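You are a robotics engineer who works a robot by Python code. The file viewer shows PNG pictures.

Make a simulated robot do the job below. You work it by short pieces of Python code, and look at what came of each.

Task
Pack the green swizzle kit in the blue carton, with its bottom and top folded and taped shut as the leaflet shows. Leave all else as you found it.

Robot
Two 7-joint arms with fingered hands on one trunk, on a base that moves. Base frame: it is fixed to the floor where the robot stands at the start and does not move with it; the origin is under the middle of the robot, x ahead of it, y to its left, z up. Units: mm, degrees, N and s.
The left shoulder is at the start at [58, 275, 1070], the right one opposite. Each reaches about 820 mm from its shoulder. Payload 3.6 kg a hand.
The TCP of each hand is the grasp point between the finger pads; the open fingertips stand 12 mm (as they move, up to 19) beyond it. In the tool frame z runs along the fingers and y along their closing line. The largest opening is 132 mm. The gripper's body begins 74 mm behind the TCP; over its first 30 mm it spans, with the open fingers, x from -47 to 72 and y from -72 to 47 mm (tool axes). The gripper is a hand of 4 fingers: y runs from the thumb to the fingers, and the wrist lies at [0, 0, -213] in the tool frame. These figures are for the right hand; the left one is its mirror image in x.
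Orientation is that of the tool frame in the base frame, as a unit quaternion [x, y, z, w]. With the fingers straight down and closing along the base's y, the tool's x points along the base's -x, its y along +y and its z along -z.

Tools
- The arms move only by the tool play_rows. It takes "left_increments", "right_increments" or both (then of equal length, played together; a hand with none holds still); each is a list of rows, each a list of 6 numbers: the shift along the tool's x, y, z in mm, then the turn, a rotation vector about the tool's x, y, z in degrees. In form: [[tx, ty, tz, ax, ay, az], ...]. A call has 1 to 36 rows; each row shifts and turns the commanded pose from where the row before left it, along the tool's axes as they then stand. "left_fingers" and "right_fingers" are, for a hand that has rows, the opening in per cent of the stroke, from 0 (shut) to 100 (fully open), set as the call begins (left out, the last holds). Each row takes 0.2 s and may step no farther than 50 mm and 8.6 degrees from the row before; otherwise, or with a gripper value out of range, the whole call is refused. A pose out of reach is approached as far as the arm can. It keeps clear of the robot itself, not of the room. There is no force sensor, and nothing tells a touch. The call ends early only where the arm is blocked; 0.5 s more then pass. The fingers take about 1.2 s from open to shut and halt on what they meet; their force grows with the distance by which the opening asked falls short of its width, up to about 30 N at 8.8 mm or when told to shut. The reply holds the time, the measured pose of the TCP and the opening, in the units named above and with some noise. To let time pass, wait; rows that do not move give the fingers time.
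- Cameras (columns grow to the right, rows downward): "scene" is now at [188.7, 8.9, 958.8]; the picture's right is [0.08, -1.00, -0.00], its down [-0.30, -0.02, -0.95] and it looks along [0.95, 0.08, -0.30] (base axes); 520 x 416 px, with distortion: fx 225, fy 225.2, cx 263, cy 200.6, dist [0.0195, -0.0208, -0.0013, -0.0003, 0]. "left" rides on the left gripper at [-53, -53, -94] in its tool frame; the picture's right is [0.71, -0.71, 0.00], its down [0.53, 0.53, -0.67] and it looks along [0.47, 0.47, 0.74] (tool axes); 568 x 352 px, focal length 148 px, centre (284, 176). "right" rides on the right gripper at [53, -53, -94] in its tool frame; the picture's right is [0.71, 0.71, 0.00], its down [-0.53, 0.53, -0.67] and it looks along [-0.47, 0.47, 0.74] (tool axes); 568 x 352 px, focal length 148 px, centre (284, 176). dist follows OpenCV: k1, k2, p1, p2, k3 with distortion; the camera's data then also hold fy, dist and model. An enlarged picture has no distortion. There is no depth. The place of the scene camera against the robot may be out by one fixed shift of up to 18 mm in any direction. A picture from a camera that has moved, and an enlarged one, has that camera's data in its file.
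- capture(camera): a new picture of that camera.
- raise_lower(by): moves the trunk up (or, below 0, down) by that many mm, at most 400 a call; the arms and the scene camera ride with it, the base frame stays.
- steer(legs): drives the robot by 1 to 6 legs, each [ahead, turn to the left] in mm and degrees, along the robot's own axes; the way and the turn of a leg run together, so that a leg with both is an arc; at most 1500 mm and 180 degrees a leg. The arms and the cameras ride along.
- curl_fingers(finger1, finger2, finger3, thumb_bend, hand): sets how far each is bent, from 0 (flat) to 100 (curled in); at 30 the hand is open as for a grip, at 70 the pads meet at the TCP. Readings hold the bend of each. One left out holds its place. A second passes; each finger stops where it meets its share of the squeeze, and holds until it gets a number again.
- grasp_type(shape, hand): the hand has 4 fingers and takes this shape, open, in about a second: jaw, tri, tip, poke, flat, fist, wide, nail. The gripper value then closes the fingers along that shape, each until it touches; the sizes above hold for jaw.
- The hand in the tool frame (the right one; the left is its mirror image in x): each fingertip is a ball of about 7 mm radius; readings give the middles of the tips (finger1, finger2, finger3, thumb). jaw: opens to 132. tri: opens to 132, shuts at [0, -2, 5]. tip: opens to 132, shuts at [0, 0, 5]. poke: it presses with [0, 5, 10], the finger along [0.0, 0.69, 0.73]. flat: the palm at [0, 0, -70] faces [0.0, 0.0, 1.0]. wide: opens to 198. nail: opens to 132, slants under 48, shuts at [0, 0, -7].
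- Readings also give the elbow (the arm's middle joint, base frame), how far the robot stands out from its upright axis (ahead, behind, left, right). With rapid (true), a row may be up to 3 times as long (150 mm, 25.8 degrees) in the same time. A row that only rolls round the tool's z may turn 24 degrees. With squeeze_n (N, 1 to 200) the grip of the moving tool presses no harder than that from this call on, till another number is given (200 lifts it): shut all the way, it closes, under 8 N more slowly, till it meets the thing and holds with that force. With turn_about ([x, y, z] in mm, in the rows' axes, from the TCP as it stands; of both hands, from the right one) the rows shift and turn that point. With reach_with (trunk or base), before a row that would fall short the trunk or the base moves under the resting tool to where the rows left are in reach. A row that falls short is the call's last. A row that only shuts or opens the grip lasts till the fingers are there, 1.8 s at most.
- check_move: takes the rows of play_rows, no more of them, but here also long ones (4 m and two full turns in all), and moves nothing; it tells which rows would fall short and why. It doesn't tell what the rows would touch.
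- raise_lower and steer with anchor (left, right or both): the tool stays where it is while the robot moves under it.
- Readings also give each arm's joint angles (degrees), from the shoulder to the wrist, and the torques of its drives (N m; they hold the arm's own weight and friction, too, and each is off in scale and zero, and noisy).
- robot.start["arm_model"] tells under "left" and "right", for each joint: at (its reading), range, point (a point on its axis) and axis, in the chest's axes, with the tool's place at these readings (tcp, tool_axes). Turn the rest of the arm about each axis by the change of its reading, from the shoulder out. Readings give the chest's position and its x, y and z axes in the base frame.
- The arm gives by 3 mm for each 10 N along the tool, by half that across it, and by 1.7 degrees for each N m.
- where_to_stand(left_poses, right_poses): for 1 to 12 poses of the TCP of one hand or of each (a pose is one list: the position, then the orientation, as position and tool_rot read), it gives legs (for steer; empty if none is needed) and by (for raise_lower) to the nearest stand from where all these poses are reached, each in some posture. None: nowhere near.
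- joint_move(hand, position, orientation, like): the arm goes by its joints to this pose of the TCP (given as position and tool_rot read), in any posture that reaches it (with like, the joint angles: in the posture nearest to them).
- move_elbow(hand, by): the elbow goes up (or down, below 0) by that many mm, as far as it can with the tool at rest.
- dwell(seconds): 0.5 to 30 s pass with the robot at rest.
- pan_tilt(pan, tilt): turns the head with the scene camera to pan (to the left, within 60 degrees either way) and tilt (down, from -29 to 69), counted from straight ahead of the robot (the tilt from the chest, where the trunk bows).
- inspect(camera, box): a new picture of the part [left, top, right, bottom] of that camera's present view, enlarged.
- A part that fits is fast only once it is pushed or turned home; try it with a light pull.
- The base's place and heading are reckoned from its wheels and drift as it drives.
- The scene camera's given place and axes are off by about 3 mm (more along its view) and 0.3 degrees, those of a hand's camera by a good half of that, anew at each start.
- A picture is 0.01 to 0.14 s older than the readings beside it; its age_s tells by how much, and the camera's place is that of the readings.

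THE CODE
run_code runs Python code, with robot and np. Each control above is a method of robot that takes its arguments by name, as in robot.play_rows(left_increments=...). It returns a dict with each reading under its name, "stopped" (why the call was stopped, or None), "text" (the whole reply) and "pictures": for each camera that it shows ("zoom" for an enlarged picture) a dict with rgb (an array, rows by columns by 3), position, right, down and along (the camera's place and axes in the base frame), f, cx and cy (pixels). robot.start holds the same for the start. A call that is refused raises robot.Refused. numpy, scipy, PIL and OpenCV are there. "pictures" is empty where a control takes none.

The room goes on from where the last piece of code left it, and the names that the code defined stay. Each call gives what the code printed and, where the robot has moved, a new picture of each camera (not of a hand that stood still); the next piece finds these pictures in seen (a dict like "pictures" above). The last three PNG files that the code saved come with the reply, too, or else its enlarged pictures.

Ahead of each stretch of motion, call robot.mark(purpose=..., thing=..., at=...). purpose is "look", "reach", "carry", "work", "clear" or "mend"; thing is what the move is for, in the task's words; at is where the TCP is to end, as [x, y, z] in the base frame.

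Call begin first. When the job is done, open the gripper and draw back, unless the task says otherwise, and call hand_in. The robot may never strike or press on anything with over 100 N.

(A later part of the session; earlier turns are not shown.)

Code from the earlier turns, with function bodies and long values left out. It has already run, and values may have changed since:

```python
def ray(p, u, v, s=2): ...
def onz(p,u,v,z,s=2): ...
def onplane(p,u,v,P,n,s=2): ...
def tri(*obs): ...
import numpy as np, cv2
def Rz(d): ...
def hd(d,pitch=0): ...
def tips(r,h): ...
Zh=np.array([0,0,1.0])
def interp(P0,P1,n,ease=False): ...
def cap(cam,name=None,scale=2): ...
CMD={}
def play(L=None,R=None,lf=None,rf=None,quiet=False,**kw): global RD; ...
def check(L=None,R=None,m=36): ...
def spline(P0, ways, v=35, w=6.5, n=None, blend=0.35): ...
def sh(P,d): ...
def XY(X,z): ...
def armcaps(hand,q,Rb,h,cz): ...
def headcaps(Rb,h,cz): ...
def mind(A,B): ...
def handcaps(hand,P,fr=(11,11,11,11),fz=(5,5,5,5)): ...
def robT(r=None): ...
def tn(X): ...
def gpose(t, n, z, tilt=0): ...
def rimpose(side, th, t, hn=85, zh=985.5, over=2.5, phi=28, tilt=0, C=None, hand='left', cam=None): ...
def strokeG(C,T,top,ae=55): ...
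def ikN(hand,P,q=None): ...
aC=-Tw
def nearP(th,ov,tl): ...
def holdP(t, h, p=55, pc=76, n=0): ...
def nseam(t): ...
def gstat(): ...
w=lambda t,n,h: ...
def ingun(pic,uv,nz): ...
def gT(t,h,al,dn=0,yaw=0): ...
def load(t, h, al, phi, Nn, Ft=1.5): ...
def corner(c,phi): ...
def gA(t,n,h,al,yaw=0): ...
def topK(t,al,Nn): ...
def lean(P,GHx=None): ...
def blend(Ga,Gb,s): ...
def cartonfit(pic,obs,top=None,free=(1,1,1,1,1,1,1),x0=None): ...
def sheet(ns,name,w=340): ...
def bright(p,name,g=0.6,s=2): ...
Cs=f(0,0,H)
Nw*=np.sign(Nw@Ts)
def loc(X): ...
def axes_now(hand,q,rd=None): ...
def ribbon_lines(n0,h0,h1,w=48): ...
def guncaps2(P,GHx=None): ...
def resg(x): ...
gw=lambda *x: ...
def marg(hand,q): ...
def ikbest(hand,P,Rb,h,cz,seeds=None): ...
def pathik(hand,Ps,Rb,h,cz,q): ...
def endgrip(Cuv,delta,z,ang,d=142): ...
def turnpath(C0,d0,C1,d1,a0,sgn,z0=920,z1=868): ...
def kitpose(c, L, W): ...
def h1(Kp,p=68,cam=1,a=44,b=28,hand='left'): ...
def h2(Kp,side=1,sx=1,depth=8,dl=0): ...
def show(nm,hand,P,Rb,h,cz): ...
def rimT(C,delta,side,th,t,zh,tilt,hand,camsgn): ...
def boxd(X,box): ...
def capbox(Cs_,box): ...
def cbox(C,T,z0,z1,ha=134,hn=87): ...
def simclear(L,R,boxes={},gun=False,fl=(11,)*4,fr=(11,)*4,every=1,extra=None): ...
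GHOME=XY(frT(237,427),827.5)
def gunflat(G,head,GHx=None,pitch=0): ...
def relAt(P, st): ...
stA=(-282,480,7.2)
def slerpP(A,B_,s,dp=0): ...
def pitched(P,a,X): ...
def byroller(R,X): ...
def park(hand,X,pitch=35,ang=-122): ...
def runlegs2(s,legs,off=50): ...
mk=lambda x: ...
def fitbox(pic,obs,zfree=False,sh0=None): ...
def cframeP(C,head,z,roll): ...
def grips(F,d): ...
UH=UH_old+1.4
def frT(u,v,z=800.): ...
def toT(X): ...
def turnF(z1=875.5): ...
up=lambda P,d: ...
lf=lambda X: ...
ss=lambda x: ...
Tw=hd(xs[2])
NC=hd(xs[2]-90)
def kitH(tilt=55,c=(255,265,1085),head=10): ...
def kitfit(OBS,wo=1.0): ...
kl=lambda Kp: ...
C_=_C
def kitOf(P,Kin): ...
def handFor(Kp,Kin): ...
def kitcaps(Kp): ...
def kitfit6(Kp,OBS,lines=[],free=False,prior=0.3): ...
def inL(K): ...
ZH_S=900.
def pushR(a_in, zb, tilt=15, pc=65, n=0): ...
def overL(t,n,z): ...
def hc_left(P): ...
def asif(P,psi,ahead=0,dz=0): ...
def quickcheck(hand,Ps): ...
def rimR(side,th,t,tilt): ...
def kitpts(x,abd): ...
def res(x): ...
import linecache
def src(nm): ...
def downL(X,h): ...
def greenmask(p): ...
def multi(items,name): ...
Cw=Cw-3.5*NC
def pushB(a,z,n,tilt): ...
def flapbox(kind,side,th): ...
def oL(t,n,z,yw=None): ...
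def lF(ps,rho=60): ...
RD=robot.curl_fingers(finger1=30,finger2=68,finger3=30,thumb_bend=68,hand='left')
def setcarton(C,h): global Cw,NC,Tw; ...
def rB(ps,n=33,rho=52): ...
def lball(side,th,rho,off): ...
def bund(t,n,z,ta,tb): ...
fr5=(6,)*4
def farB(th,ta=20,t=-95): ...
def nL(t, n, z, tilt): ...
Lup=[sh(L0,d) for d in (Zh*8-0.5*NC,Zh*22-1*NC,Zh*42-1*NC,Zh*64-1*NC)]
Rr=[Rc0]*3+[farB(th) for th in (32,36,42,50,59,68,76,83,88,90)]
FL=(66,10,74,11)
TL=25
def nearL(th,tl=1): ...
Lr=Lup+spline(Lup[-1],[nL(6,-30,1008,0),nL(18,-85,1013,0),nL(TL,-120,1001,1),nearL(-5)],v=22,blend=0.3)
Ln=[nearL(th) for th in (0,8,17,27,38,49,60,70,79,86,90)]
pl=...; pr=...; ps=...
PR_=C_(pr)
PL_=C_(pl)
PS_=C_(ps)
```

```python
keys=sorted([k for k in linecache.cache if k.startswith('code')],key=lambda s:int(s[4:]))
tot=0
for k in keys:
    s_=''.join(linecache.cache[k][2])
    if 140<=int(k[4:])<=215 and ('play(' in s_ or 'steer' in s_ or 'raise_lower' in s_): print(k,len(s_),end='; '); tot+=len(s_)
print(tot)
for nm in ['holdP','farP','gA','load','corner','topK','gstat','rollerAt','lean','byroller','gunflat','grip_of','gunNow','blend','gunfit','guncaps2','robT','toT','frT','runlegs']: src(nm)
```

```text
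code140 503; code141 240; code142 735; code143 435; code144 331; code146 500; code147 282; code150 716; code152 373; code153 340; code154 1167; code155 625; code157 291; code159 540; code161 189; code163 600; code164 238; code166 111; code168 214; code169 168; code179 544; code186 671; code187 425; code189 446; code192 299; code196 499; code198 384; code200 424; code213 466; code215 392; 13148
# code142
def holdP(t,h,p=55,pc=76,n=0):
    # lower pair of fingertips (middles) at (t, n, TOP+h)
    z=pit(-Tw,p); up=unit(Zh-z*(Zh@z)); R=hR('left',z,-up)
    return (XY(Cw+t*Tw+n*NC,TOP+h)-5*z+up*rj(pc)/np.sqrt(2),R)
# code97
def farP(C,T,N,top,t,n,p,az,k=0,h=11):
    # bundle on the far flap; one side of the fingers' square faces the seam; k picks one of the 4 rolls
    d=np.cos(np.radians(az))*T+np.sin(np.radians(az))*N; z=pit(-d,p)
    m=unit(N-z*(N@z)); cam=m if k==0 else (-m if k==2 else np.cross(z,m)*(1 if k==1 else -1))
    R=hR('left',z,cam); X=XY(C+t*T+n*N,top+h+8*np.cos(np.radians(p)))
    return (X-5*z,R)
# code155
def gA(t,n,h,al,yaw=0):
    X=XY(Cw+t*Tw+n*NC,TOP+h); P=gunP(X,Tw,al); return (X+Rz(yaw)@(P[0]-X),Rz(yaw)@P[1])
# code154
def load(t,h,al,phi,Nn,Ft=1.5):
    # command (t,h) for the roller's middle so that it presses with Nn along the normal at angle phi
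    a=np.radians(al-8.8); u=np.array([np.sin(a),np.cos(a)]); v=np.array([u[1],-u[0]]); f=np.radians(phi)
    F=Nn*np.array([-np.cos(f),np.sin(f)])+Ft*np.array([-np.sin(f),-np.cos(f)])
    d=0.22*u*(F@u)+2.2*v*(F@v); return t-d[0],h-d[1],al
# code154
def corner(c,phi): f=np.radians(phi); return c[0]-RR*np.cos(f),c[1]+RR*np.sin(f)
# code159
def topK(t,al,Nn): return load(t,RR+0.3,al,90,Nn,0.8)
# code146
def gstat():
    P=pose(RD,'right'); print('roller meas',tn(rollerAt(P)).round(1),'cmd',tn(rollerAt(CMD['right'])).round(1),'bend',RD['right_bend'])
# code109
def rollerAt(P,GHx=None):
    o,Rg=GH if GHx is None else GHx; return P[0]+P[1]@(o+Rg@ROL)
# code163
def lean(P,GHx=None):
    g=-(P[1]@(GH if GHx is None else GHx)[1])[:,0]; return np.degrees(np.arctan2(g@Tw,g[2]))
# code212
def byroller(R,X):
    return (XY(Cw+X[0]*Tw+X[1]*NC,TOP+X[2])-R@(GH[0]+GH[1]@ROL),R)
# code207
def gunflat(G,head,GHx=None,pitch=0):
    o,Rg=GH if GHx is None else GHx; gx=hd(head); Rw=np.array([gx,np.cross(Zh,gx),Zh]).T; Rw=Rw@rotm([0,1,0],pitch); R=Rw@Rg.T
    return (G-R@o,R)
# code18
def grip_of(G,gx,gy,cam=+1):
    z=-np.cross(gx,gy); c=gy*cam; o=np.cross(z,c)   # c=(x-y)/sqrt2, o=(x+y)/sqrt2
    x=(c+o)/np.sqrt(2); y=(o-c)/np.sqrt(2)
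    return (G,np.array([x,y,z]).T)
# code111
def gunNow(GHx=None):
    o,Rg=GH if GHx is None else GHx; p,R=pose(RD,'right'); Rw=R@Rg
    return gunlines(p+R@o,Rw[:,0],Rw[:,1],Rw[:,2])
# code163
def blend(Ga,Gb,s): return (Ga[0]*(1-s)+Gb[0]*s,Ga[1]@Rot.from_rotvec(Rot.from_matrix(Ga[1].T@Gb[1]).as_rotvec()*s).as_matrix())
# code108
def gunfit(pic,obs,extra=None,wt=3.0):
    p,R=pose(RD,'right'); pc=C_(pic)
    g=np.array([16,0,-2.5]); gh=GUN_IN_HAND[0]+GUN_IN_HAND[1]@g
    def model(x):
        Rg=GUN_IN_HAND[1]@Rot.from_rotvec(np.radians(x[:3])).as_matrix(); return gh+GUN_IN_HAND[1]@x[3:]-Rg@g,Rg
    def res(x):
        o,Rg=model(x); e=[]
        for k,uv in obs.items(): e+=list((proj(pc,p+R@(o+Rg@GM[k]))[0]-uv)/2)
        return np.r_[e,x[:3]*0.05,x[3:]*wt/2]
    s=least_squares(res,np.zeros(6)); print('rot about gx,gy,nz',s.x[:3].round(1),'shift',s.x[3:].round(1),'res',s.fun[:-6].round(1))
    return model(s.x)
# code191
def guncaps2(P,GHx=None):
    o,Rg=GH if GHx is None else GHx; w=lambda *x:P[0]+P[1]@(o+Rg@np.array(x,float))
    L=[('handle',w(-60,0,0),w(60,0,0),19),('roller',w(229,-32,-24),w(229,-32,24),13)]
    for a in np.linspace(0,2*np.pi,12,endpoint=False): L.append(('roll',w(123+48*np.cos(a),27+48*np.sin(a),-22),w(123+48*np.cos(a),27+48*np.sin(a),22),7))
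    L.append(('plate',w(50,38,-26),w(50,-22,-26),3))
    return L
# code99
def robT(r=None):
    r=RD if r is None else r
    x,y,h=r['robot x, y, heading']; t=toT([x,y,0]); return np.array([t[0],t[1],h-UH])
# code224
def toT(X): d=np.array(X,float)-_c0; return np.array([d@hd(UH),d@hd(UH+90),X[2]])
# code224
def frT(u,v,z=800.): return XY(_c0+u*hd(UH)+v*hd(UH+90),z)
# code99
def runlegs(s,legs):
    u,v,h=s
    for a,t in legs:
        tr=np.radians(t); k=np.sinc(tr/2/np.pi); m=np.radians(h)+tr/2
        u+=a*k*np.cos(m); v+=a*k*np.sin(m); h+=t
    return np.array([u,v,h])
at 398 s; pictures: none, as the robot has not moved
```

```python
try: print('Cs',toT(Cs).round(),np.degrees(np.arctan2(Nw[1],Nw[0]))-UH, 'aC',np.degrees(np.arctan2(-aC[1],-aC[0]))-UH)
except Exception as e: print(e)
print('GHOME',toT(GHOME).round(),'stA',stA if 'stA' in globals() else None)
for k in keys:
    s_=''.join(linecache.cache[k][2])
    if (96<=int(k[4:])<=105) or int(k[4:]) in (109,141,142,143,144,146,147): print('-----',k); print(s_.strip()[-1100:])
```

```text
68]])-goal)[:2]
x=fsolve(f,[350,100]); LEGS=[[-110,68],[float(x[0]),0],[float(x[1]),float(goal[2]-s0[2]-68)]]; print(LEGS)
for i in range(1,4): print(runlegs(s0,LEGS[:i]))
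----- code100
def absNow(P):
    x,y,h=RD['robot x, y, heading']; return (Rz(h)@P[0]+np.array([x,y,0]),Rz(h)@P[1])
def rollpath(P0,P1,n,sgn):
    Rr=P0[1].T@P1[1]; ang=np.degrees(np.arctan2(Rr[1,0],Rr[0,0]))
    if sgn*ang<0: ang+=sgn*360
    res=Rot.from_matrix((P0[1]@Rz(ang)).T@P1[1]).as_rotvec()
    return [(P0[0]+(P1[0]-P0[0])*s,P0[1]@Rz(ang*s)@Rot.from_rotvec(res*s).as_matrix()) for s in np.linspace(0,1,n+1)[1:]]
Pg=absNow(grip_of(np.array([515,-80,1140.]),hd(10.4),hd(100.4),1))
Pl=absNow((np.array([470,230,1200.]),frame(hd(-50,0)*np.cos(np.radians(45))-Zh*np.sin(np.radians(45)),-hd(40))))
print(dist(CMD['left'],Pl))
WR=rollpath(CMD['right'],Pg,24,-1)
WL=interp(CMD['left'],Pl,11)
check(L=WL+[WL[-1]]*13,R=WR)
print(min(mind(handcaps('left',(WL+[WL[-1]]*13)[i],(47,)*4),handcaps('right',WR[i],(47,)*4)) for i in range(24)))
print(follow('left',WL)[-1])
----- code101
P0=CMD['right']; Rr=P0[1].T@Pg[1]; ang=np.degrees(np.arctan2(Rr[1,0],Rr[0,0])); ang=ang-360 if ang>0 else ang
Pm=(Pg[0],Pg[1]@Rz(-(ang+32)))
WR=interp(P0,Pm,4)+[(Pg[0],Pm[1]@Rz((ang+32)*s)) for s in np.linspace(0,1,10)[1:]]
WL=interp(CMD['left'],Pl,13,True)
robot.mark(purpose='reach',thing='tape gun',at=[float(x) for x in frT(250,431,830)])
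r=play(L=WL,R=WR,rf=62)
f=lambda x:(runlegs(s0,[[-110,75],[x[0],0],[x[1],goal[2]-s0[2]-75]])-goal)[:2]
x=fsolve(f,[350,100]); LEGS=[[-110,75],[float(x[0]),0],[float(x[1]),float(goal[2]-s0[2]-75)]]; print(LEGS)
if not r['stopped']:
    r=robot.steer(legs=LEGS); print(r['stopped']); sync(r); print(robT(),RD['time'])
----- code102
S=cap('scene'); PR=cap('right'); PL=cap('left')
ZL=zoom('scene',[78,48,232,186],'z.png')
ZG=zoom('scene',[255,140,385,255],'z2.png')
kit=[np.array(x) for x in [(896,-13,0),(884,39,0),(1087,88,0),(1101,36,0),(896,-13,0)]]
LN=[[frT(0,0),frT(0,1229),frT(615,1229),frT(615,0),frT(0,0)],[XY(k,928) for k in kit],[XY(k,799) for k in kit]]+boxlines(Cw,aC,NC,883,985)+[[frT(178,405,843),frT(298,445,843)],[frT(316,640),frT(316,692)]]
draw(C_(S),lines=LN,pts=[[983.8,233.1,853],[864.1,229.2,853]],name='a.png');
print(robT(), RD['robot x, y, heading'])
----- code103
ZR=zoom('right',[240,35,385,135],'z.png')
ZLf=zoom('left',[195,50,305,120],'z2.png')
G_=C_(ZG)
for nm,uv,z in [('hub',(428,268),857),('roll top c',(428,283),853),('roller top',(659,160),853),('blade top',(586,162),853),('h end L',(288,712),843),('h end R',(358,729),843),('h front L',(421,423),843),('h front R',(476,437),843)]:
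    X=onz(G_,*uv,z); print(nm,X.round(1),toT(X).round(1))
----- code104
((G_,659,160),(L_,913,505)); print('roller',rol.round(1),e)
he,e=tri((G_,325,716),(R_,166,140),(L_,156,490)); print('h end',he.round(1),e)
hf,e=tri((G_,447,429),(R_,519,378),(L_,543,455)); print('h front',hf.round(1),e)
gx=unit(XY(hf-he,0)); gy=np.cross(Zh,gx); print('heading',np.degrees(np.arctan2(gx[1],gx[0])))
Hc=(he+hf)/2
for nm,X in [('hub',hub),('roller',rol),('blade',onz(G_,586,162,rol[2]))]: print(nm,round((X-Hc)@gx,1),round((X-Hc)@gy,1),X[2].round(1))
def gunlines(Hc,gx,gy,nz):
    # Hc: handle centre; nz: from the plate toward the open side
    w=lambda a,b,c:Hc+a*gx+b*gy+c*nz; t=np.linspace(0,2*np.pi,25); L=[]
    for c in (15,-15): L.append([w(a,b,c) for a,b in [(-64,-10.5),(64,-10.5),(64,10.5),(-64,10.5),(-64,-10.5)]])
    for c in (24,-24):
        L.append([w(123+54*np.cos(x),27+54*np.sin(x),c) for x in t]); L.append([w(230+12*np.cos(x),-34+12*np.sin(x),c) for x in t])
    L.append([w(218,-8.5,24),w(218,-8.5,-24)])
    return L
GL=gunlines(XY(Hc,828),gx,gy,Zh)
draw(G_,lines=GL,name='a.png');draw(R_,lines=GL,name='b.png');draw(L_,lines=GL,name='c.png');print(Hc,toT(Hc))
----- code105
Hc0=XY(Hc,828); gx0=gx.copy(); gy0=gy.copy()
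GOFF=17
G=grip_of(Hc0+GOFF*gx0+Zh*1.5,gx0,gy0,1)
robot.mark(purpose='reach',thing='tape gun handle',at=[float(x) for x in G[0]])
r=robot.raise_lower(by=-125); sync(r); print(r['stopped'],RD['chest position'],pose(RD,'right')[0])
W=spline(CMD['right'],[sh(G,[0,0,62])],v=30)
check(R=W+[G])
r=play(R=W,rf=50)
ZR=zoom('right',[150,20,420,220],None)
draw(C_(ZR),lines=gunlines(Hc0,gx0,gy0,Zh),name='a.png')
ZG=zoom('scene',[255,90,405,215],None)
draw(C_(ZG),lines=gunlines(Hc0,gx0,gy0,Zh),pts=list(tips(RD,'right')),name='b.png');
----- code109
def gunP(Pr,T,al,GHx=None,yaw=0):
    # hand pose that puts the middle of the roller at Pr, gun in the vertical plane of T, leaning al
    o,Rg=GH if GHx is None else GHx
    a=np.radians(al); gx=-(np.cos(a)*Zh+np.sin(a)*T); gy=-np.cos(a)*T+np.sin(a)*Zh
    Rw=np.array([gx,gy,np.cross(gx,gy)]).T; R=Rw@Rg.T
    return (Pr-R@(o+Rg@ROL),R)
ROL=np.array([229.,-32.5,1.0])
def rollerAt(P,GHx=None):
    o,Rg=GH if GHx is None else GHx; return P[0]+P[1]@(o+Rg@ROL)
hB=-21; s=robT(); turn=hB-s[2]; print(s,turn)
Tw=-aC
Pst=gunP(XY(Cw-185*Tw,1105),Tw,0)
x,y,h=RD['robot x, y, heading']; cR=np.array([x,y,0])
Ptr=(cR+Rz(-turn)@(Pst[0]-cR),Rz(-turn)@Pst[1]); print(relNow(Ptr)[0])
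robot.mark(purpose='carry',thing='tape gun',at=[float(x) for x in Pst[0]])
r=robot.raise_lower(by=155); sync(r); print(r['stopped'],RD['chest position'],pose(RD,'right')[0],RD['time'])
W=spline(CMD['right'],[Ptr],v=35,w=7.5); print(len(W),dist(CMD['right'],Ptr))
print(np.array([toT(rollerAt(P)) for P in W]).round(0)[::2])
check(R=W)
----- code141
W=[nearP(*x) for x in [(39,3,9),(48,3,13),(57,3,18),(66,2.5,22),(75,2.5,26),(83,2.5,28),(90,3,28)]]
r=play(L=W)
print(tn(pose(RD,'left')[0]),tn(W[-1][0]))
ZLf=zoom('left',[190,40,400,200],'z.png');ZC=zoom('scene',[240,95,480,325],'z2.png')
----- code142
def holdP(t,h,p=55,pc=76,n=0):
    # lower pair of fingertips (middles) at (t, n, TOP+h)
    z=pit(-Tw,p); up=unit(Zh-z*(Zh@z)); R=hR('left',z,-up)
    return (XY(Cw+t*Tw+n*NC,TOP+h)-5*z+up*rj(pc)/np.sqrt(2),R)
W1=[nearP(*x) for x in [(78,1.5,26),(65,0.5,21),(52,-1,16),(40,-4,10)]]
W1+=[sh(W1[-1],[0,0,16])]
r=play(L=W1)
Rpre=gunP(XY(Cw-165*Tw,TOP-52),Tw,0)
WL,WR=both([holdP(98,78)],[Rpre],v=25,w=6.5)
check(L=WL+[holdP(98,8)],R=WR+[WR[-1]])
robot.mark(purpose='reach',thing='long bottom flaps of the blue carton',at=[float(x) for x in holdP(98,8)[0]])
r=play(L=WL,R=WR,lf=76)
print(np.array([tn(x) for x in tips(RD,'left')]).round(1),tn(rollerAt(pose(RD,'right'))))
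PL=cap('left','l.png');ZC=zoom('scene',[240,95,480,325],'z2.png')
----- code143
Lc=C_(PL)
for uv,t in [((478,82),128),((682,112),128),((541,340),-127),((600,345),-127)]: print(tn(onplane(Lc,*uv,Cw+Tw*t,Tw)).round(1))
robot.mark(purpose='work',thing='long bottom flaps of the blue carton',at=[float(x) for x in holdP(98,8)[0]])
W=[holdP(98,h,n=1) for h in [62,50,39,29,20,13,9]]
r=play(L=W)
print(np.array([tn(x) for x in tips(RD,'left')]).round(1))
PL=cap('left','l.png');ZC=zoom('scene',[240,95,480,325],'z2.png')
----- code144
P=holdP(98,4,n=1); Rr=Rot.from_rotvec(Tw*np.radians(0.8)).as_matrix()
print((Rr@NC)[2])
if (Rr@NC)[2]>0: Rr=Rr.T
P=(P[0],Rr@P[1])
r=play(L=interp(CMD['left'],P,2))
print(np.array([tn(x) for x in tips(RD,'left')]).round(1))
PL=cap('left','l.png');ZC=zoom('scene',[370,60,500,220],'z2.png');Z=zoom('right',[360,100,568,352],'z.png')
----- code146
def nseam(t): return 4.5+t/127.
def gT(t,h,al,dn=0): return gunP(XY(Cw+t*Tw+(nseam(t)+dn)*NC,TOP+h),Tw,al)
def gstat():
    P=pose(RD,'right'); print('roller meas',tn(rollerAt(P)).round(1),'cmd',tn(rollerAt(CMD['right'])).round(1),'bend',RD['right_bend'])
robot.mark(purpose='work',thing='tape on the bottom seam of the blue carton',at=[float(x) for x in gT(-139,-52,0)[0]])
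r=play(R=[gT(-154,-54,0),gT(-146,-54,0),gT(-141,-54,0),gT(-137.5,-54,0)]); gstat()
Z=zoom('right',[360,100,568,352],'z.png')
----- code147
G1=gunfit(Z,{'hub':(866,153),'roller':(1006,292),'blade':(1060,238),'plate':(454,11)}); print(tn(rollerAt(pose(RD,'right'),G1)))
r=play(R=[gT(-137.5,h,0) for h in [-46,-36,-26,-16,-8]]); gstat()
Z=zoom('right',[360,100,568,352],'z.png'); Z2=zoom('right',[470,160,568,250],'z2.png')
at 398 s; pictures: none, as the robot has not moved
```

```python
try: print('Cs',toT(Cs).round(),np.degrees(np.arctan2(Nw[1],Nw[0]))-UH, 'aC',np.degrees(np.arctan2(-aC[1],-aC[0]))-UH)
except Exception as e: print(e)
print('GHOME',toT(GHOME).round(), robT())
Cw_goal=Cw.copy(); H_goal=120.9
setcarton(frT(73,197,0),85+UH)
x=fitbox(ps,[((126,-85,988),(63,726)),((-126,-85,988),(876,590)),((130,85,902),(287,510)),((130,-85,902),(183,818))],zfree=False)
x2=fitbox(pr,[((-132,86,799),(614,50)),((-132,86,902),(706,174)),((-132,-86,902),(962,236)),((-126,-85,988),(1165,400))][:3],zfree=False)
for nm,pic,uv,z in (('L near rim',PL_,(160,3),988.5),('L near rim',PL_,(380,247),988.5),('L near rim',PL_,(590,478),988.5),('L far rim',PL_,(1117,3),988.5),('L far rim end',PL_,(915,422),988.5),('S far rim left',PS_,(249,407),988.5),('L hinge far-right',PL_,(826,322),902),('L hinge near-right',PL_,(607,393),902)):
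    print(nm,tn(onz(pic,*uv,z)).round(1))
for nm,uv,n in (('left short tip near',(503,202),-81.5),('right short tip near',(580,381),-81.5),('right short tip far',(880,273),81.5)):
    X=tn(onplane(PL_,*uv,Cw+n*NC,NC)); print(nm,X.round(1),np.degrees(np.arctan2(130.5-abs(X[0]),X[2]+5)).round())
print(np.array([tn(x) for x in tips(RD,'left')]).round(1),np.array([tn(x) for x in tips(RD,'right')]).round(1),Cw)
```

```text
Cs [164. 181. 983.] 105.5220378932618 aC 103.73318203436638
GHOME [247. 419. 828.] [-281.8  269.    -0.5]
centre [ 658.4 -114.4] table [ 65.8 199.3] T head 100.7 (table 83.1) shear 1.4 dz -0.0 res [  3. -13.   3.  -2.   1.   3.  -7.  14.]
centre [ 662.4 -114.6] table [ 69.5 198. ] T head 102.9 (table 85.3) shear -0.0 dz -0.0 res [-3. -5.  1.  4.  4.  7.]
L near rim [117.  -96.2  83.5]
L near rim [ 64.8 -98.1  83.5]
L near rim [ -97.6 -103.2   83.5]
L far rim [33.2 68.5 83.5]
L far rim end [-120.4   66.    83.5]
S far rim left [129.2  77.5  83.5]
L hinge far-right [-126.4   77.    -3. ]
L hinge near-right [-125.   -92.9   -3. ]
left short tip near [ 47.  -81.5   4.2] 84.0
right short tip near [-40.2 -81.5  57.8] 55.0
right short tip far [-68.8  81.5  27.2] 62.0
[[ 64.4 -82.8  65.2]
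 [  2.7 -72.6  69.1]
 [-64.2 -41.2  68.6]
 [  8.9 -54.8  69.9]] [[-69.4 106.5   9.2]
 [-62.7 104.7  11.2]
 [-60.9 111.2   9.7]
 [-66.3 112.7   6.9]] [ 666.  -114.4    0. ]
at 398 s; pictures: none, as the robot has not moved
```

```python
setcarton(frT(65.5,198.5,0),84.3+UH)
C0_=Cw.copy(); H0_=84.3+UH; C1_=frT(142,211,0); H1_=103.5+UH
def cart(s):
    # rigid motion about the fixed pole
    dth=H1_-H0_; Rm=Rz(dth)[:2,:2]; pole=np.linalg.solve(np.eye(2)-Rm,C1_[:2]-Rm@C0_[:2]); 
    return np.r_[pole+Rz(dth*s)[:2,:2]@(C0_[:2]-pole),0],H0_+dth*s
print([toT(cart(s)[0]).round() for s in (0,.5,1)])
wallN=lambda:(XY(Cw-85*NC,850),np.array([Tw,NC,Zh]).T,np.array([132,2,52.]))
for ta,tb,z in ((20,-20,850),(30,-20,850),(30,-30,860),(40,-30,870),(45,-38,880),(35,-10,845),(50,-25,870)):
    s_=''
    for s in (0,0.5,1):
        setcarton(*cart(s)); 
        n=-100
        for it in range(4):
            P=bund(-85,n,z,ta,tb); hc=handcaps('right',P,fr5); d=min(capbox(hc,wallN()),capbox(hc,flapbox('l',-1,0))); n+=d[0]+1
        q,e=ikN('right',P,[70,50,-85,100,-70,60,70])[:2]
        x_,y_,h_=RD['robot x, y, heading']; cz=RD['chest position'][2]
        b=mind([c for c in hc+armcaps('right',q,(x_,y_),h_,cz) if c[0]!='upper'],headcaps((x_,y_),h_,cz))
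        s_+=' [n%d %s e%d j4 %d m%d body %d]'%(n,d[1],e,q[3],marg('right',q),b[0])
    print(ta,tb,z,s_)
setcarton(*cart(0))
```

```text
[array([ 66., 199.,   0.]), array([104., 202.,   0.]), array([142., 211.,   0.])]
20 -20 850  [n-119 f4p e37 j4 142 m2 body 52] [n-119 f4p e0 j4 136 m7 body 107] [n-119 f4p e0 j4 126 m17 body 166]
30 -20 850  [n-121 f4p e0 j4 140 m3 body 77] [n-121 f4p e0 j4 133 m10 body 134] [n-121 f4p e0 j4 123 m20 body 195]
30 -30 860  [n-115 f4p e2 j4 140 m2 body 23] [n-115 f4p e0 j4 136 m7 body 116] [n-115 f4p e0 j4 126 m17 body 176]
40 -30 870  [n-118 f4p e0 j4 141 m2 body 84] [n-118 f4p e0 j4 134 m9 body 141] [n-118 f4p e0 j4 123 m20 body 203]
45 -38 880  [n-112 f4 e0 j4 140 m3 body 86] [n-112 f4 e0 j4 134 m9 body 144] [n-112 f4 e0 j4 123 m20 body 205]
35 -10 845  [n-126 f4p e0 j4 137 m6 body 99] [n-126 f4p e0 j4 128 m15 body 156] [n-126 f4p e0 j4 116 m27 body 211]
50 -25 870  [n-123 f4p e0 j4 136 m7 body 100] [n-123 f4p e0 j4 128 m15 body 158] [n-123 f4p e0 j4 115 m28 body 215]
at 398 s; pictures: none, as the robot has not moved
```

```python
def shortang(pic,uv,side):
    o,d=ray(pic,*uv,2); best=None
    for ps_ in np.arange(10,120,0.5):
        a=np.radians(ps_); X=XY(Cw+side*(130.5-85*np.sin(a))*Tw,ZH_S+85*np.cos(a)); w=np.cross(d,NC); e=abs((X-o)@w)/np.linalg.norm(w)
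        if best is None or e<best[0]: best=(round(e,1),ps_)
    return best
print('left',shortang(PS_,(408,650),1),shortang(PL_,(503,202),1),shortang(PL_,(750,50),1),'right',shortang(PS_,(620,570),-1),shortang(PL_,(580,381),-1),shortang(PL_,(880,273),-1),shortang(PR_,(850,378),-1))
for nm,pic,uv,z in (('L near rim',PL_,(160,3),988.5),('L near rim',PL_,(590,478),988.5),('L far rim',PL_,(1117,3),988.5),('L far rim end',PL_,(915,422),988.5),('L hinge far-right',PL_,(826,322),902),('L hinge near-right',PL_,(607,393),902),('S hinge far-left',PS_,(284,511),902),('S left hinge',PS_,(219,694),902)):
    print(nm,tn(onz(pic,*uv,z)).round(1))
print(np.array([tn(x) for x in tips(RD,'left')]).round(1),RD['left_fingertips'])
NL=-22
L1=[slerpP(CMD['left'],overL(0,NL,972),s) for s in (0.15,0.45,0.8)]+[overL(0,NL,z) for z in (968,953,938,924,914,908,906)]
print([capbox(handcaps('left',b,(62,10,74,11)),flapbox('l',-1,0))[0] for b in L1],[capbox(handcaps('left',b,(62,10,74,11)),flapbox('l',1,9))[0] for b in L1])
simclear(L1,None,{},fl=(62,10,74,11),fr=fr5); print(check(L1,None))
```

```text
left (np.float64(0.0), np.float64(114.0)) (np.float64(0.7), np.float64(82.5)) (np.float64(0.0), np.float64(94.5)) right (np.float64(0.3), np.float64(59.0)) (np.float64(0.0), np.float64(57.5)) (np.float64(0.1), np.float64(59.0)) (np.float64(0.1), np.float64(62.0))
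L near rim [115.  -90.   83.5]
L near rim [-99.6 -94.3  83.5]
L far rim [33.2 75.7 83.5]
L far rim end [-120.4   75.    83.5]
L hinge far-right [-126.2   86.2   -3. ]
L hinge near-right [-126.9  -83.8   -3. ]
S hinge far-left [134.   90.7  -3. ]
S left hinge [132.1 -30.2  -3. ]
[[ 62.6 -75.9  65.2]
 [  1.  -65.   69.1]
 [-65.4 -32.8  68.6]
 [  7.5 -47.3  69.9]] [[-62.0, -0.2, 9.9], [-0.2, 9.3, 5.6], [73.1, 0.3, 5.9], [-0.6, -9.6, 5.1]]
[-2, 3, 10, 10, 3, 3, 3, 3, 3, 3] [70, 58, 45, 36, 33, 35, 26, 18, 14, 12]
   ik left ((0,), 0)
   margin left ((30,), 8)
   left-body ((39, 'wrist', 'head'), 0)
   ik right ((0,), 0)
   margin right ((46,), 1)
   L-R ((62, 'f4p', 'f2p'), 5)
   q end [ 89.   7. -95.  89. -95.  68.  95.] [ 74.  42. -86.  78. -70.  69.  77.]
every row is in reach (10 rows)
True
at 398 s; pictures: scene
```

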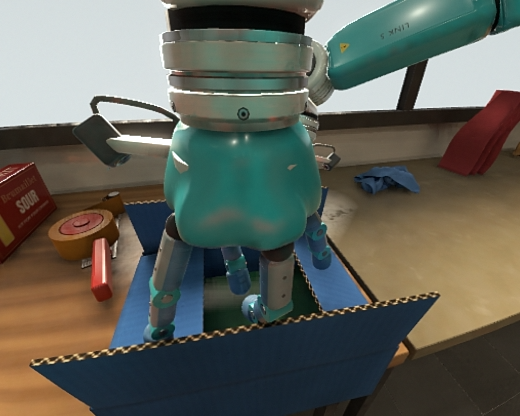

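```python
setcarton(Cw+3*Tw+1*NC,84.3+UH)
C0_=Cw.copy()
L1=[slerpP(CMD['left'],overL(-1,NL,972),s) for s in (0.2,0.5,0.82)]+[overL(t,NL,z) for t,z in ((-1,968),(-1,953),(-0.5,938),(0,924),(1,914),(1,908),(1,906))]
robot.mark(purpose='mend',thing='blue carton, pushed to the table edge: press its short flaps again',at=[float(v) for v in L1[-1][0].round()])
r=play(L1,None)
print(np.array([tn(x) for x in tips(RD,'left')]).round(1))
ps=cap('scene','s.png'); pl=cap('left','l.png'); pr=cap('right','r.png')
```

```text
t=400.8 stopped=None
 left p=[ 638.5 -116.   908.2] err=[ 1.5 -0.3  2.2] rot=[ 0.1  0.1 -0.2] w=47.3 q=[ 106.    4. -111.   90.  -76.   49.   93.]
     tq=[11.08, 5.35, 1.78, -0.19, -0.08, 0.32, 0.14]
[[ 61.  -20.6  -8. ]
 [  0.6 -30.5  -2.5]
 [-70.7 -21.1  -3.7]
 [  1.  -11.   -1.9]]
at 401 s; pictures: scene, left, s.png, l.png, r.png
```

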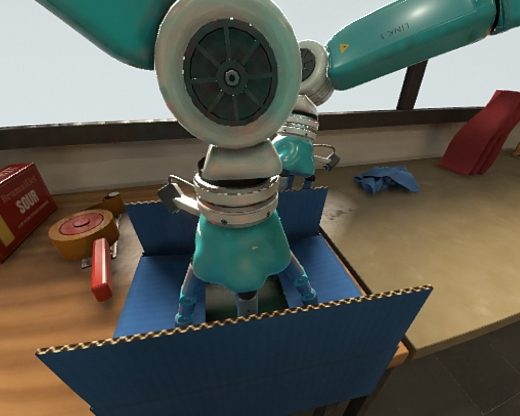

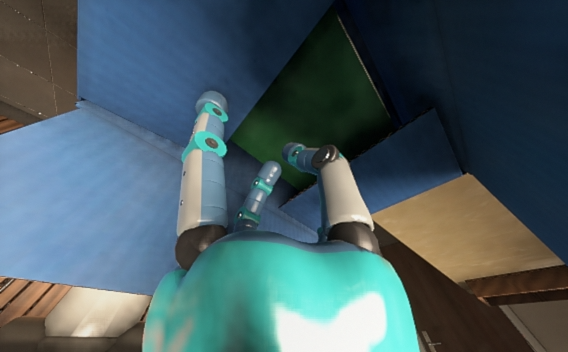

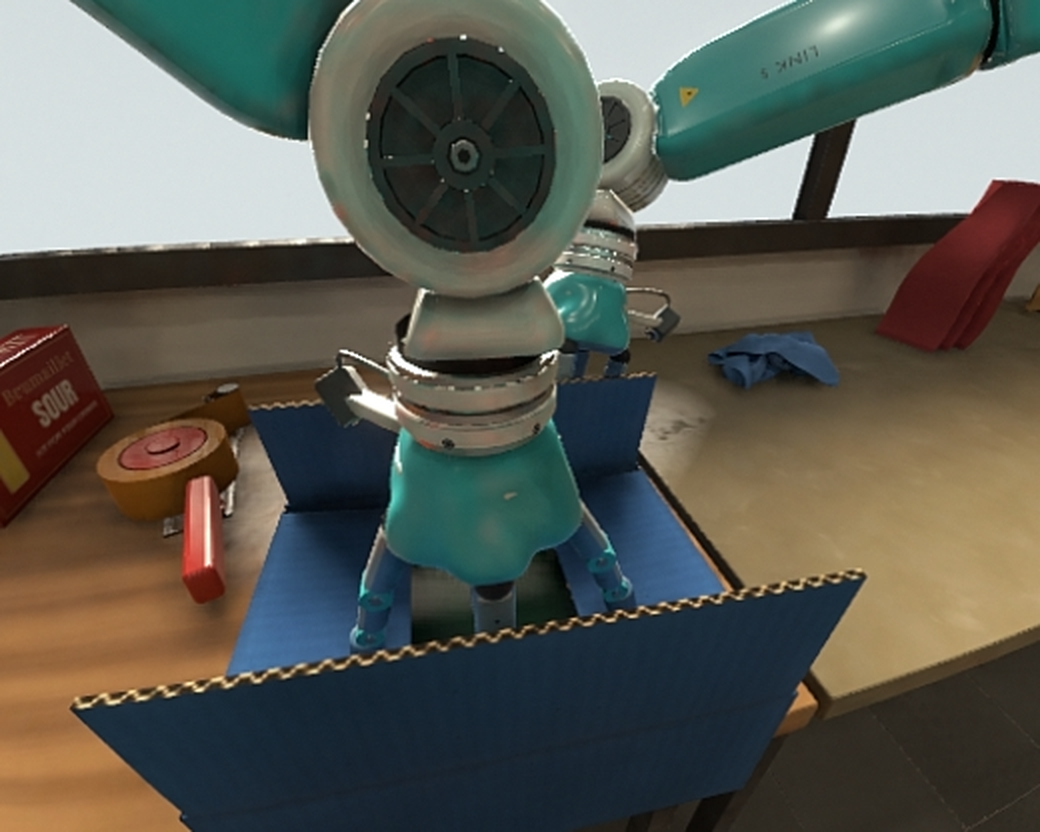

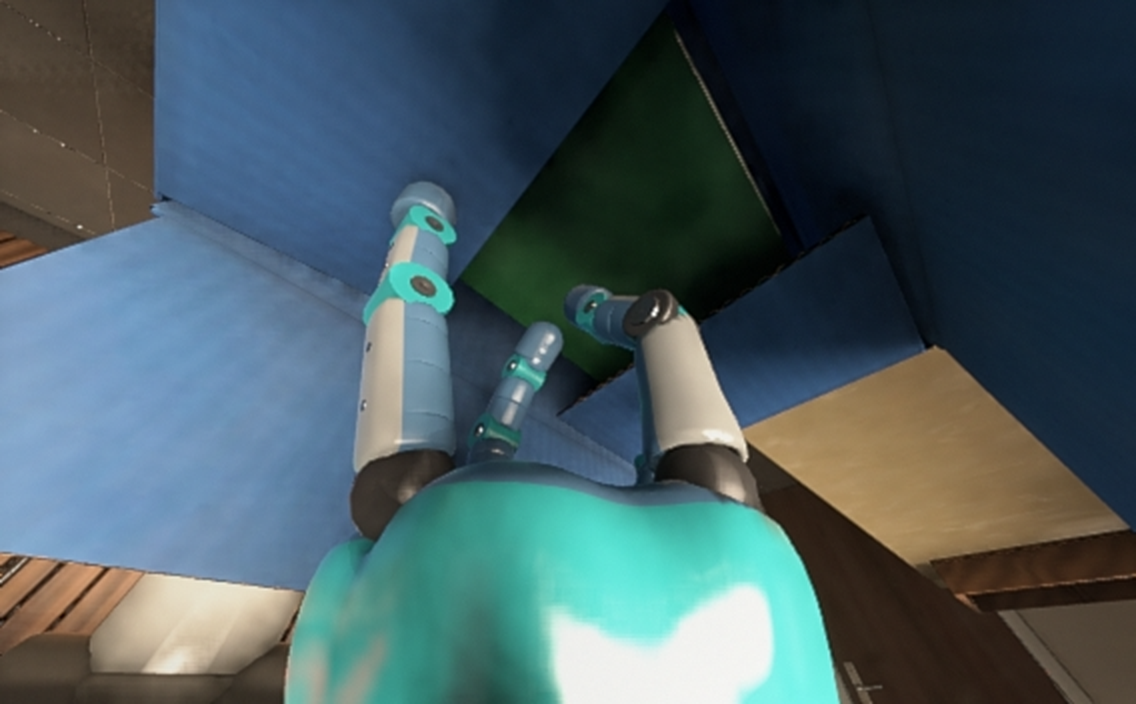

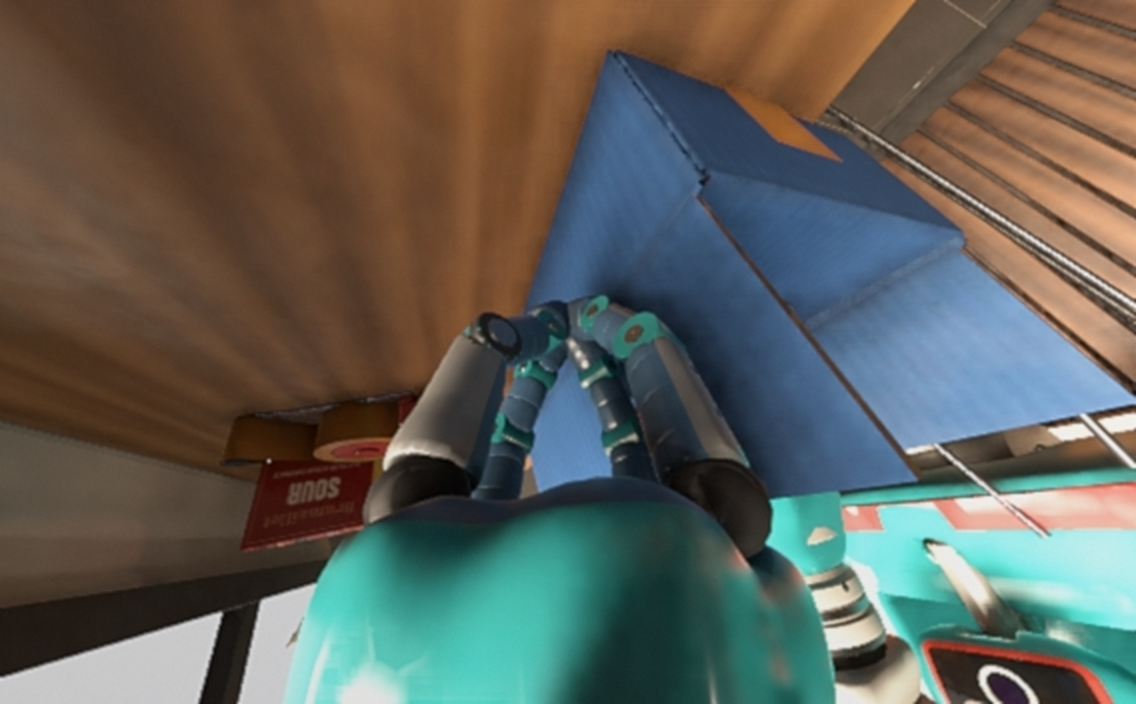

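```python
def forkR(th,pre=2.5,t=-97,ta=12,tb=0,dn=0,hn=85):
    rho=np.interp(th,[0,17,34,47,60,75,90],[88.9,86.5,84,81.5,79.5,77.5,76]); off=np.interp(th,[0,17,34],[7.3,8.2,8.5])
    n,z=lball(1,th,rho,off); n+=hn-85
    # the outer (lower) pair of tips forms the fork
    return bund(t+7.1,n-7.3+dn,z-pre+7.3*np.sin(np.radians(ta)),ta,tb)
def relP(P): B=np.array([Tw,NC,Zh]).T; return (B.T@(P[0]-Cw),B.T@P[1])
def absP(Q): B=np.array([Tw,NC,Zh]).T; return (Cw+B@Q[0],B@Q[1])
setcarton(*cart(0)); print(tn(CMD['left'][0]))
QL=relP(CMD['left']); Rh=up(forkR(2,0),16)
Rrel=[relP(P) for P in spline(CMD['right'],[sh(CMD['right'],22*NC+30*Zh),sh(Rh,38*NC-10*Zh),sh(Rh,14*NC+5*Zh),Rh],n=15,blend=0.3)]
ss=[0,0,0]+list(0.5-0.5*np.cos(np.pi*np.arange(1,13)/12))
Lr=[];Rr=[];cl=[]
for s,Q in zip(ss,Rrel):
    setcarton(*cart(s)); Lr.append(absP(QL)); Rr.append(absP(Q)); cl.append(capbox(handcaps('right',Rr[-1],(10,)*4),flapbox('l',1,0))[0])
print(cl)
GUNB2=cbox(frT(330,430,0),hd(32.7),799,860,160,70)
simclear(Lr,Rr,{},fl=(62,10,74,11),fr=(10,)*4)
if check(Lr,Rr):
    robot.mark(purpose='mend',thing='blue carton, back from the table edge',at=[float(v) for v in Lr[-1][0].round()])
    r=play(Lr,Rr,rf=5)
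    print(np.array([tn(x) for x in tips(RD,'left')]).round(1),np.array([tn(x) for x in tips(RD,'right')]).round(1))
    ps=cap('scene','s.png'); pl=cap('left','l.png'); pr=cap('right','r.png')
```

```text
[  1. -22.   1.]
[-3, 5, 11, 14, 14, 14, 14, 14, 14, 15, 15, 14, 12, 11, 10]
   ik left ((0,), 0)
   margin left ((30,), 0)
   left-body ((68, 'fore', 'head'), 0)
   ik right ((0,), 0)
   margin right ((43,), 12)
   right-body ((251, 'fore', 'chest'), 11)
   L-R ((38, 'palm', 'f2p'), 14)
   q end [ 87.   8. -94.  74. -90.  69.  98.] [ 88.  40. -87.  76. -73.  71.  80.]
every row is in reach (15 rows)
t=404.3 stopped=None
 left p=[707.5 -93.1 907.6] err=[-0.6 -2.4  1.6] rot=[ 0.1  0.1 -0.2] w=48.4 q=[ 101.    4. -111.   74.  -70.   54.   95.]
     tq=[14.38, 7.35, 1.7, -2.41, -0.71, 0.04, 0.09]
 right p=[ 844.  -114.4 1015.9] err=[-0.7  1.1  1.2] rot=[ 0.  -0.  -0.1] w=5.7 q=[ 89.  40. -90.  77. -70.  69.  80.]
     tq=[13.41, 6.96, 4.89, -0.89, 0.04, -0.04, 0.04]
[[ 61.3 -24.   -6.5]
 [ -0.6 -33.7  -3.1]
 [-78.5 -24.3   0.9]
 [ -0.2 -14.2  -2.5]] [[-95.1  75.1 104. ]
 [-81.7  74.6 107. ]
 [-82.   89.2 107.9]
 [-95.1  89.2 103.5]]
at 404 s; pictures: scene, right, left, s.png, l.png, r.png
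```

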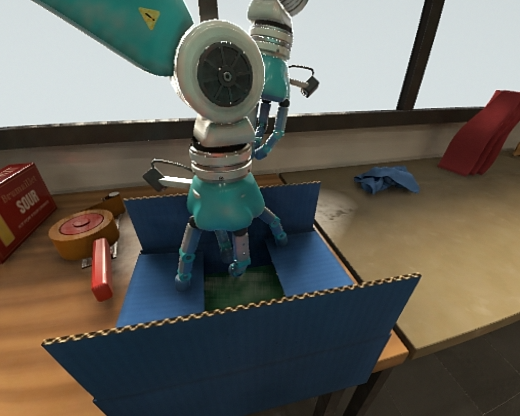

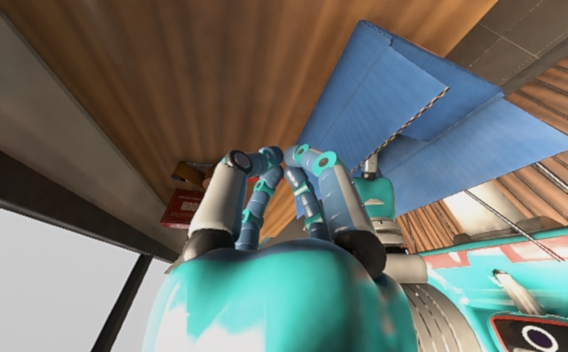

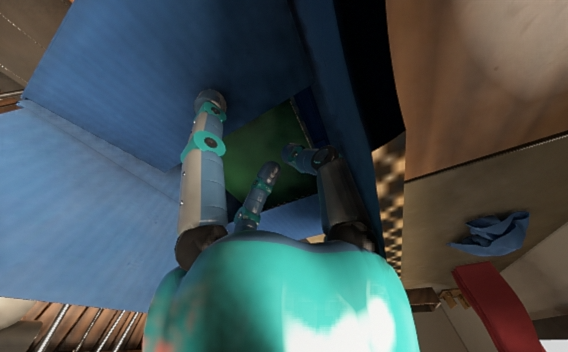

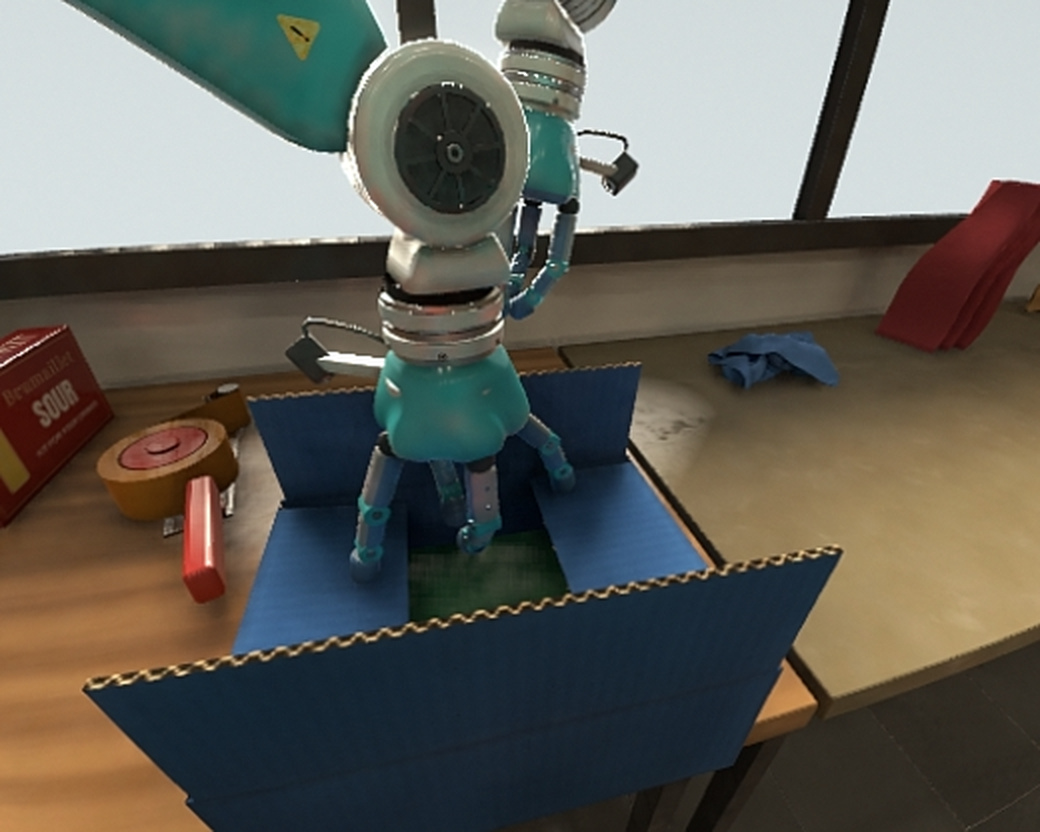

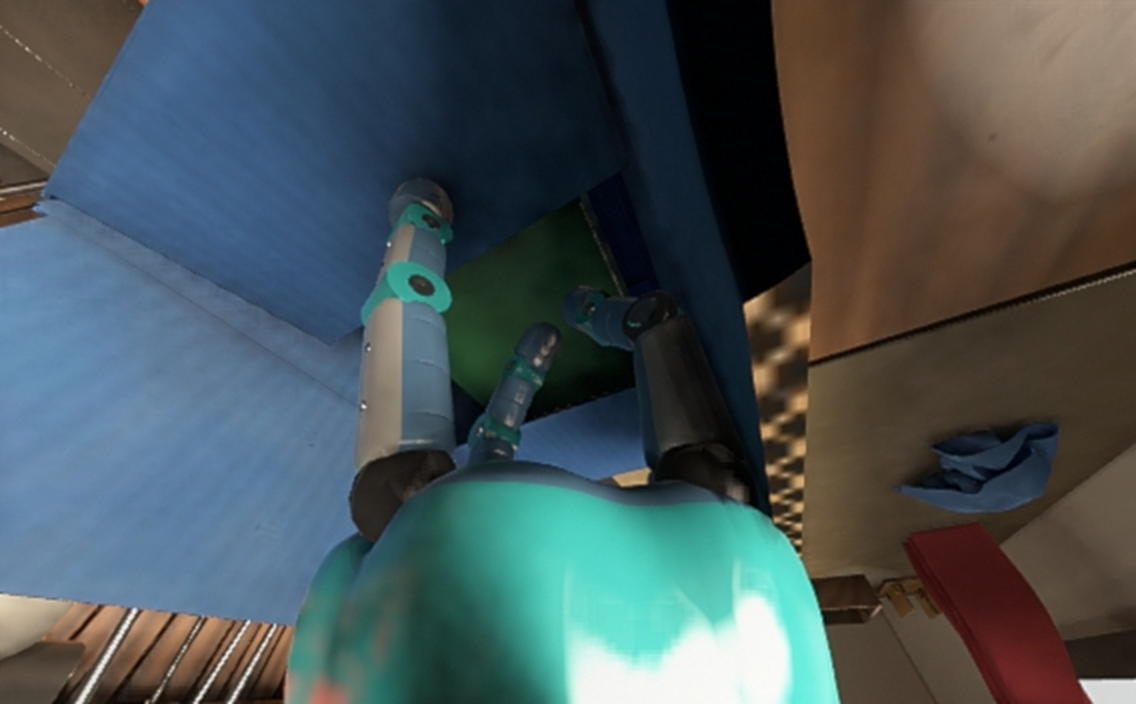

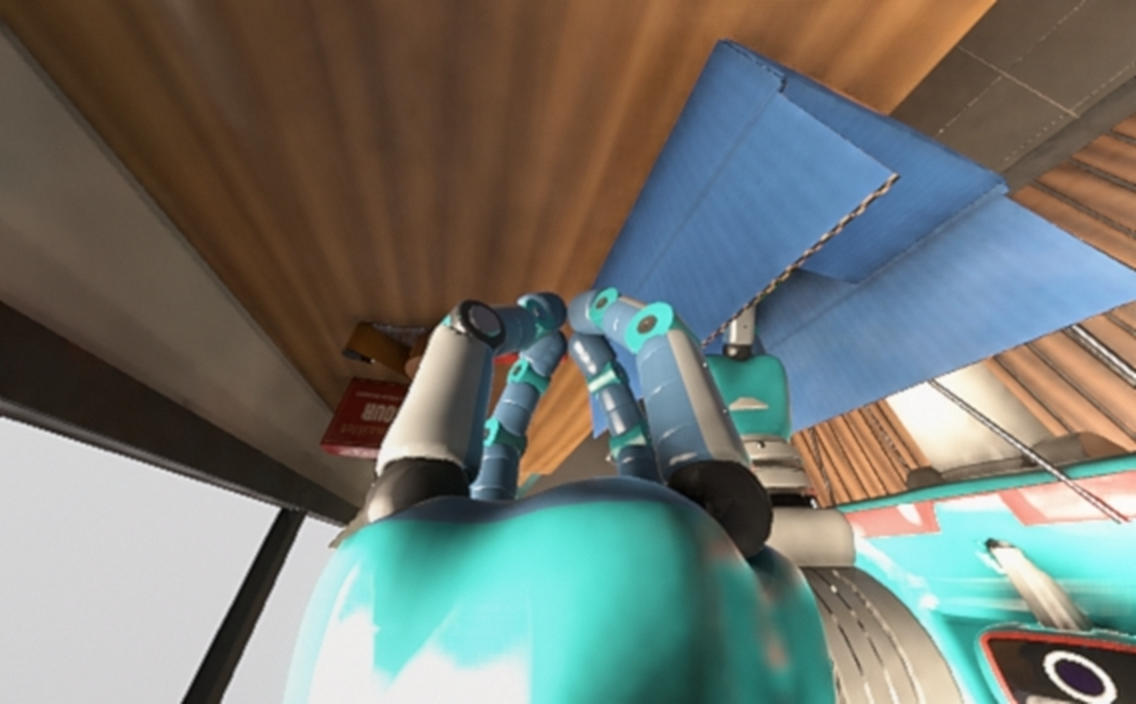

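```python
PR_=C_(pr); PL_=C_(pl); PS_=C_(ps)
def meas(lst):
    out={}
    for nm,pic,uv,z in lst:
        X=onz(pic,*uv,z); out[nm]=X; print('%-22s'%nm,'table',toT(X)[:2].round(1),'tn',tn(X)[:2].round(1))
    return out
setcarton(*cart(0))
m=meas([('bot far-right R',PR_,(724,39),799),('hinge far-right R',PR_,(784,75),902),('hinge near-right R',PR_,(1005,182),902),('far rim right R',PR_,(896,177),988.5),
 ('near rim right S',PS_,(840,549),988.5),('near rim left S',PS_,(86,685),988.5),('far rim right S',PS_,(641,365),988.5),('far rim left S',PS_,(249,398),988.5),('hinge far-left S',PS_,(281,506),902),('hinge far-right S',PS_,(628,461),902),('hinge near-left S',PS_,(188,800),902),('hinge near-right S',PS_,(781,670),902),('bot near-right S',PS_,(737,760),799),('hinge near-left L',PL_,(44,200),902)])
print(np.array([tn(x) for x in tips(RD,'left')]).round(1), RD['left_fingertips'])
```

```text
bot far-right R        table [153.  62.] tn [-130.1   99.6]
hinge far-right R      table [157.4  61.3] tn [-130.4  104. ]
hinge near-right R     table [-11.   70.1] tn [-138.3  -64.3]
far rim right R        table [152.  68.] tn [-124.3   98. ]
near rim right S       table [-17.1  81.1] tn [-128.   -71.6]
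near rim left S        table [  3.3 330.6] tn [122.3 -76. ]
far rim right S        table [149.2  73.7] tn [-118.9   94.7]
far rim left S         table [173.1 321.6] tn [130.2  93.9]
hinge far-left S       table [174.9 325.9] tn [134.6  95.2]
hinge far-right S      table [153.   70.4] tn [-121.7   98.8]
hinge near-left S      table [  6.8 335. ] tn [127.  -72.9]
hinge near-right S     table [-15.6  76.6] tn [-132.3  -69.6]
bot near-right S       table [-13.9  70.9] tn [-137.8  -67.3]
hinge near-left L      table [  3.6 333.7] tn [125.4 -76. ]
[[ 67.   31.1  -6.5]
 [  5.4  42.2  -3.1]
 [-65.1  76.7   0.9]
 [ 12.2  60.5  -2.5]] [[-62.0, 0.4, 9.2], [-0.1, 9.9, 5.7], [77.8, 0.2, 1.6], [-0.6, -9.6, 5.1]]
at 404 s; pictures: none, as the robot has not moved
```

```python
setcarton(frT(80,199,0),86+UH); C0_=Cw.copy(); H0_=86+UH; C1_=frT(143,211,0); H1_=103.5+UH
print('left',tn(CMD['left'][0]).round(1),np.array([tn(x) for x in tips(RD,'left')]).round(1),'right',np.array([tn(x) for x in tips(RD,'right')]).mean(0).round(1))
TS=-106; fr25=(23.5,)*4
Rr=spline(CMD['right'],[bund(TS+8,100,1013,17,0),bund(TS,83,1002,20,0),bund(TS,83,965,20,0),bund(TS,85,930,20,0)],v=22,blend=0.3)
print(len(Rr),[capbox(handcaps('right',P,fr25),flapbox('l',1,1.5))[0] for P in Rr])
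simclear(None,Rr,{},fl=(62,10,77,10),fr=fr25); print(check(None,Rr))
```

```text
left [10.6 39.7  1. ] [[ 67.5  19.7  -6.5]
 [  5.6  29.   -3.1]
 [-65.9  61.4   0.9]
 [ 11.9  47.5  -2.5]] right [-43.4 165.8 105.6]
9 [43, 32, 18, 7, 1, 3, 5, 5, -1]
   ik left ((0,), 0)
   margin left ((30,), 0)
   ik right ((0,), 0)
   margin right ((37,), 5)
   right-body ((248, 'f2p', 'head'), 5)
   L-R ((15, 'f3', 'f2'), 8)
   q end [ 87.   8. -94.  74. -90.  69.  98.] [ 66.  57. -79. 104. -90.  57. 105.]
every row is in reach (9 rows)
True
at 404 s; pictures: scene
```

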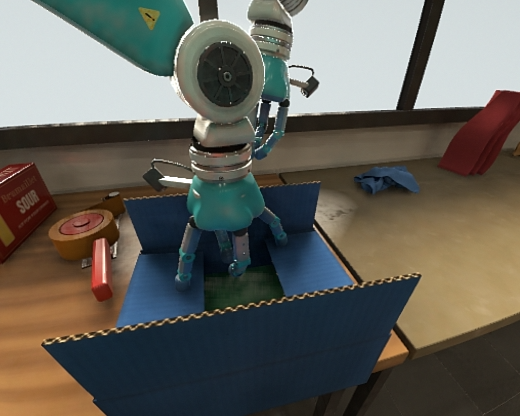

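```python
Ph=bund(TS,83.5,1008,20,0)
Rr=interp(CMD['right'],Ph,6,False)
Rr=[slerpP(CMD['right'],Ph,s) for s in (0.12,0.34,0.58,0.8,0.95)]+[bund(TS,83.5,z,20,0) for z in (1002,984,962,943,933)]
print([capbox(handcaps('right',P,fr25),flapbox('l',1,1.5))[0] for P in Rr])
if check(None,Rr):
    r=play(None,Rr,rf=26)
    print(np.array([tn(x) for x in tips(RD,'right')]).round(1))
    ps=cap('scene','s.png'); pr=cap('right','r.png')
```

```text
[47, 32, 15, 5, 7, 6, 4, 5, 4, 2]
every row is in reach (10 rows)
t=406.6 stopped=None
 right p=[ 779.8 -194.   938.2] err=[1.2 1.3 0.5] rot=[ 0.  -0.1 -0.1] w=33.3 q=[ 79.  58. -96. 105. -83.  46. 105.]
     tq=[11.24, 5.68, 4.84, -0.19, 0.0, -0.14, 0.04]
[[-121.6   67.9   22.4]
 [ -88.7   68.2   34.6]
 [ -89.8  101.9   34.8]
 [-119.9  101.4   22.4]]
at 407 s; pictures: scene, right, s.png, r.png
```

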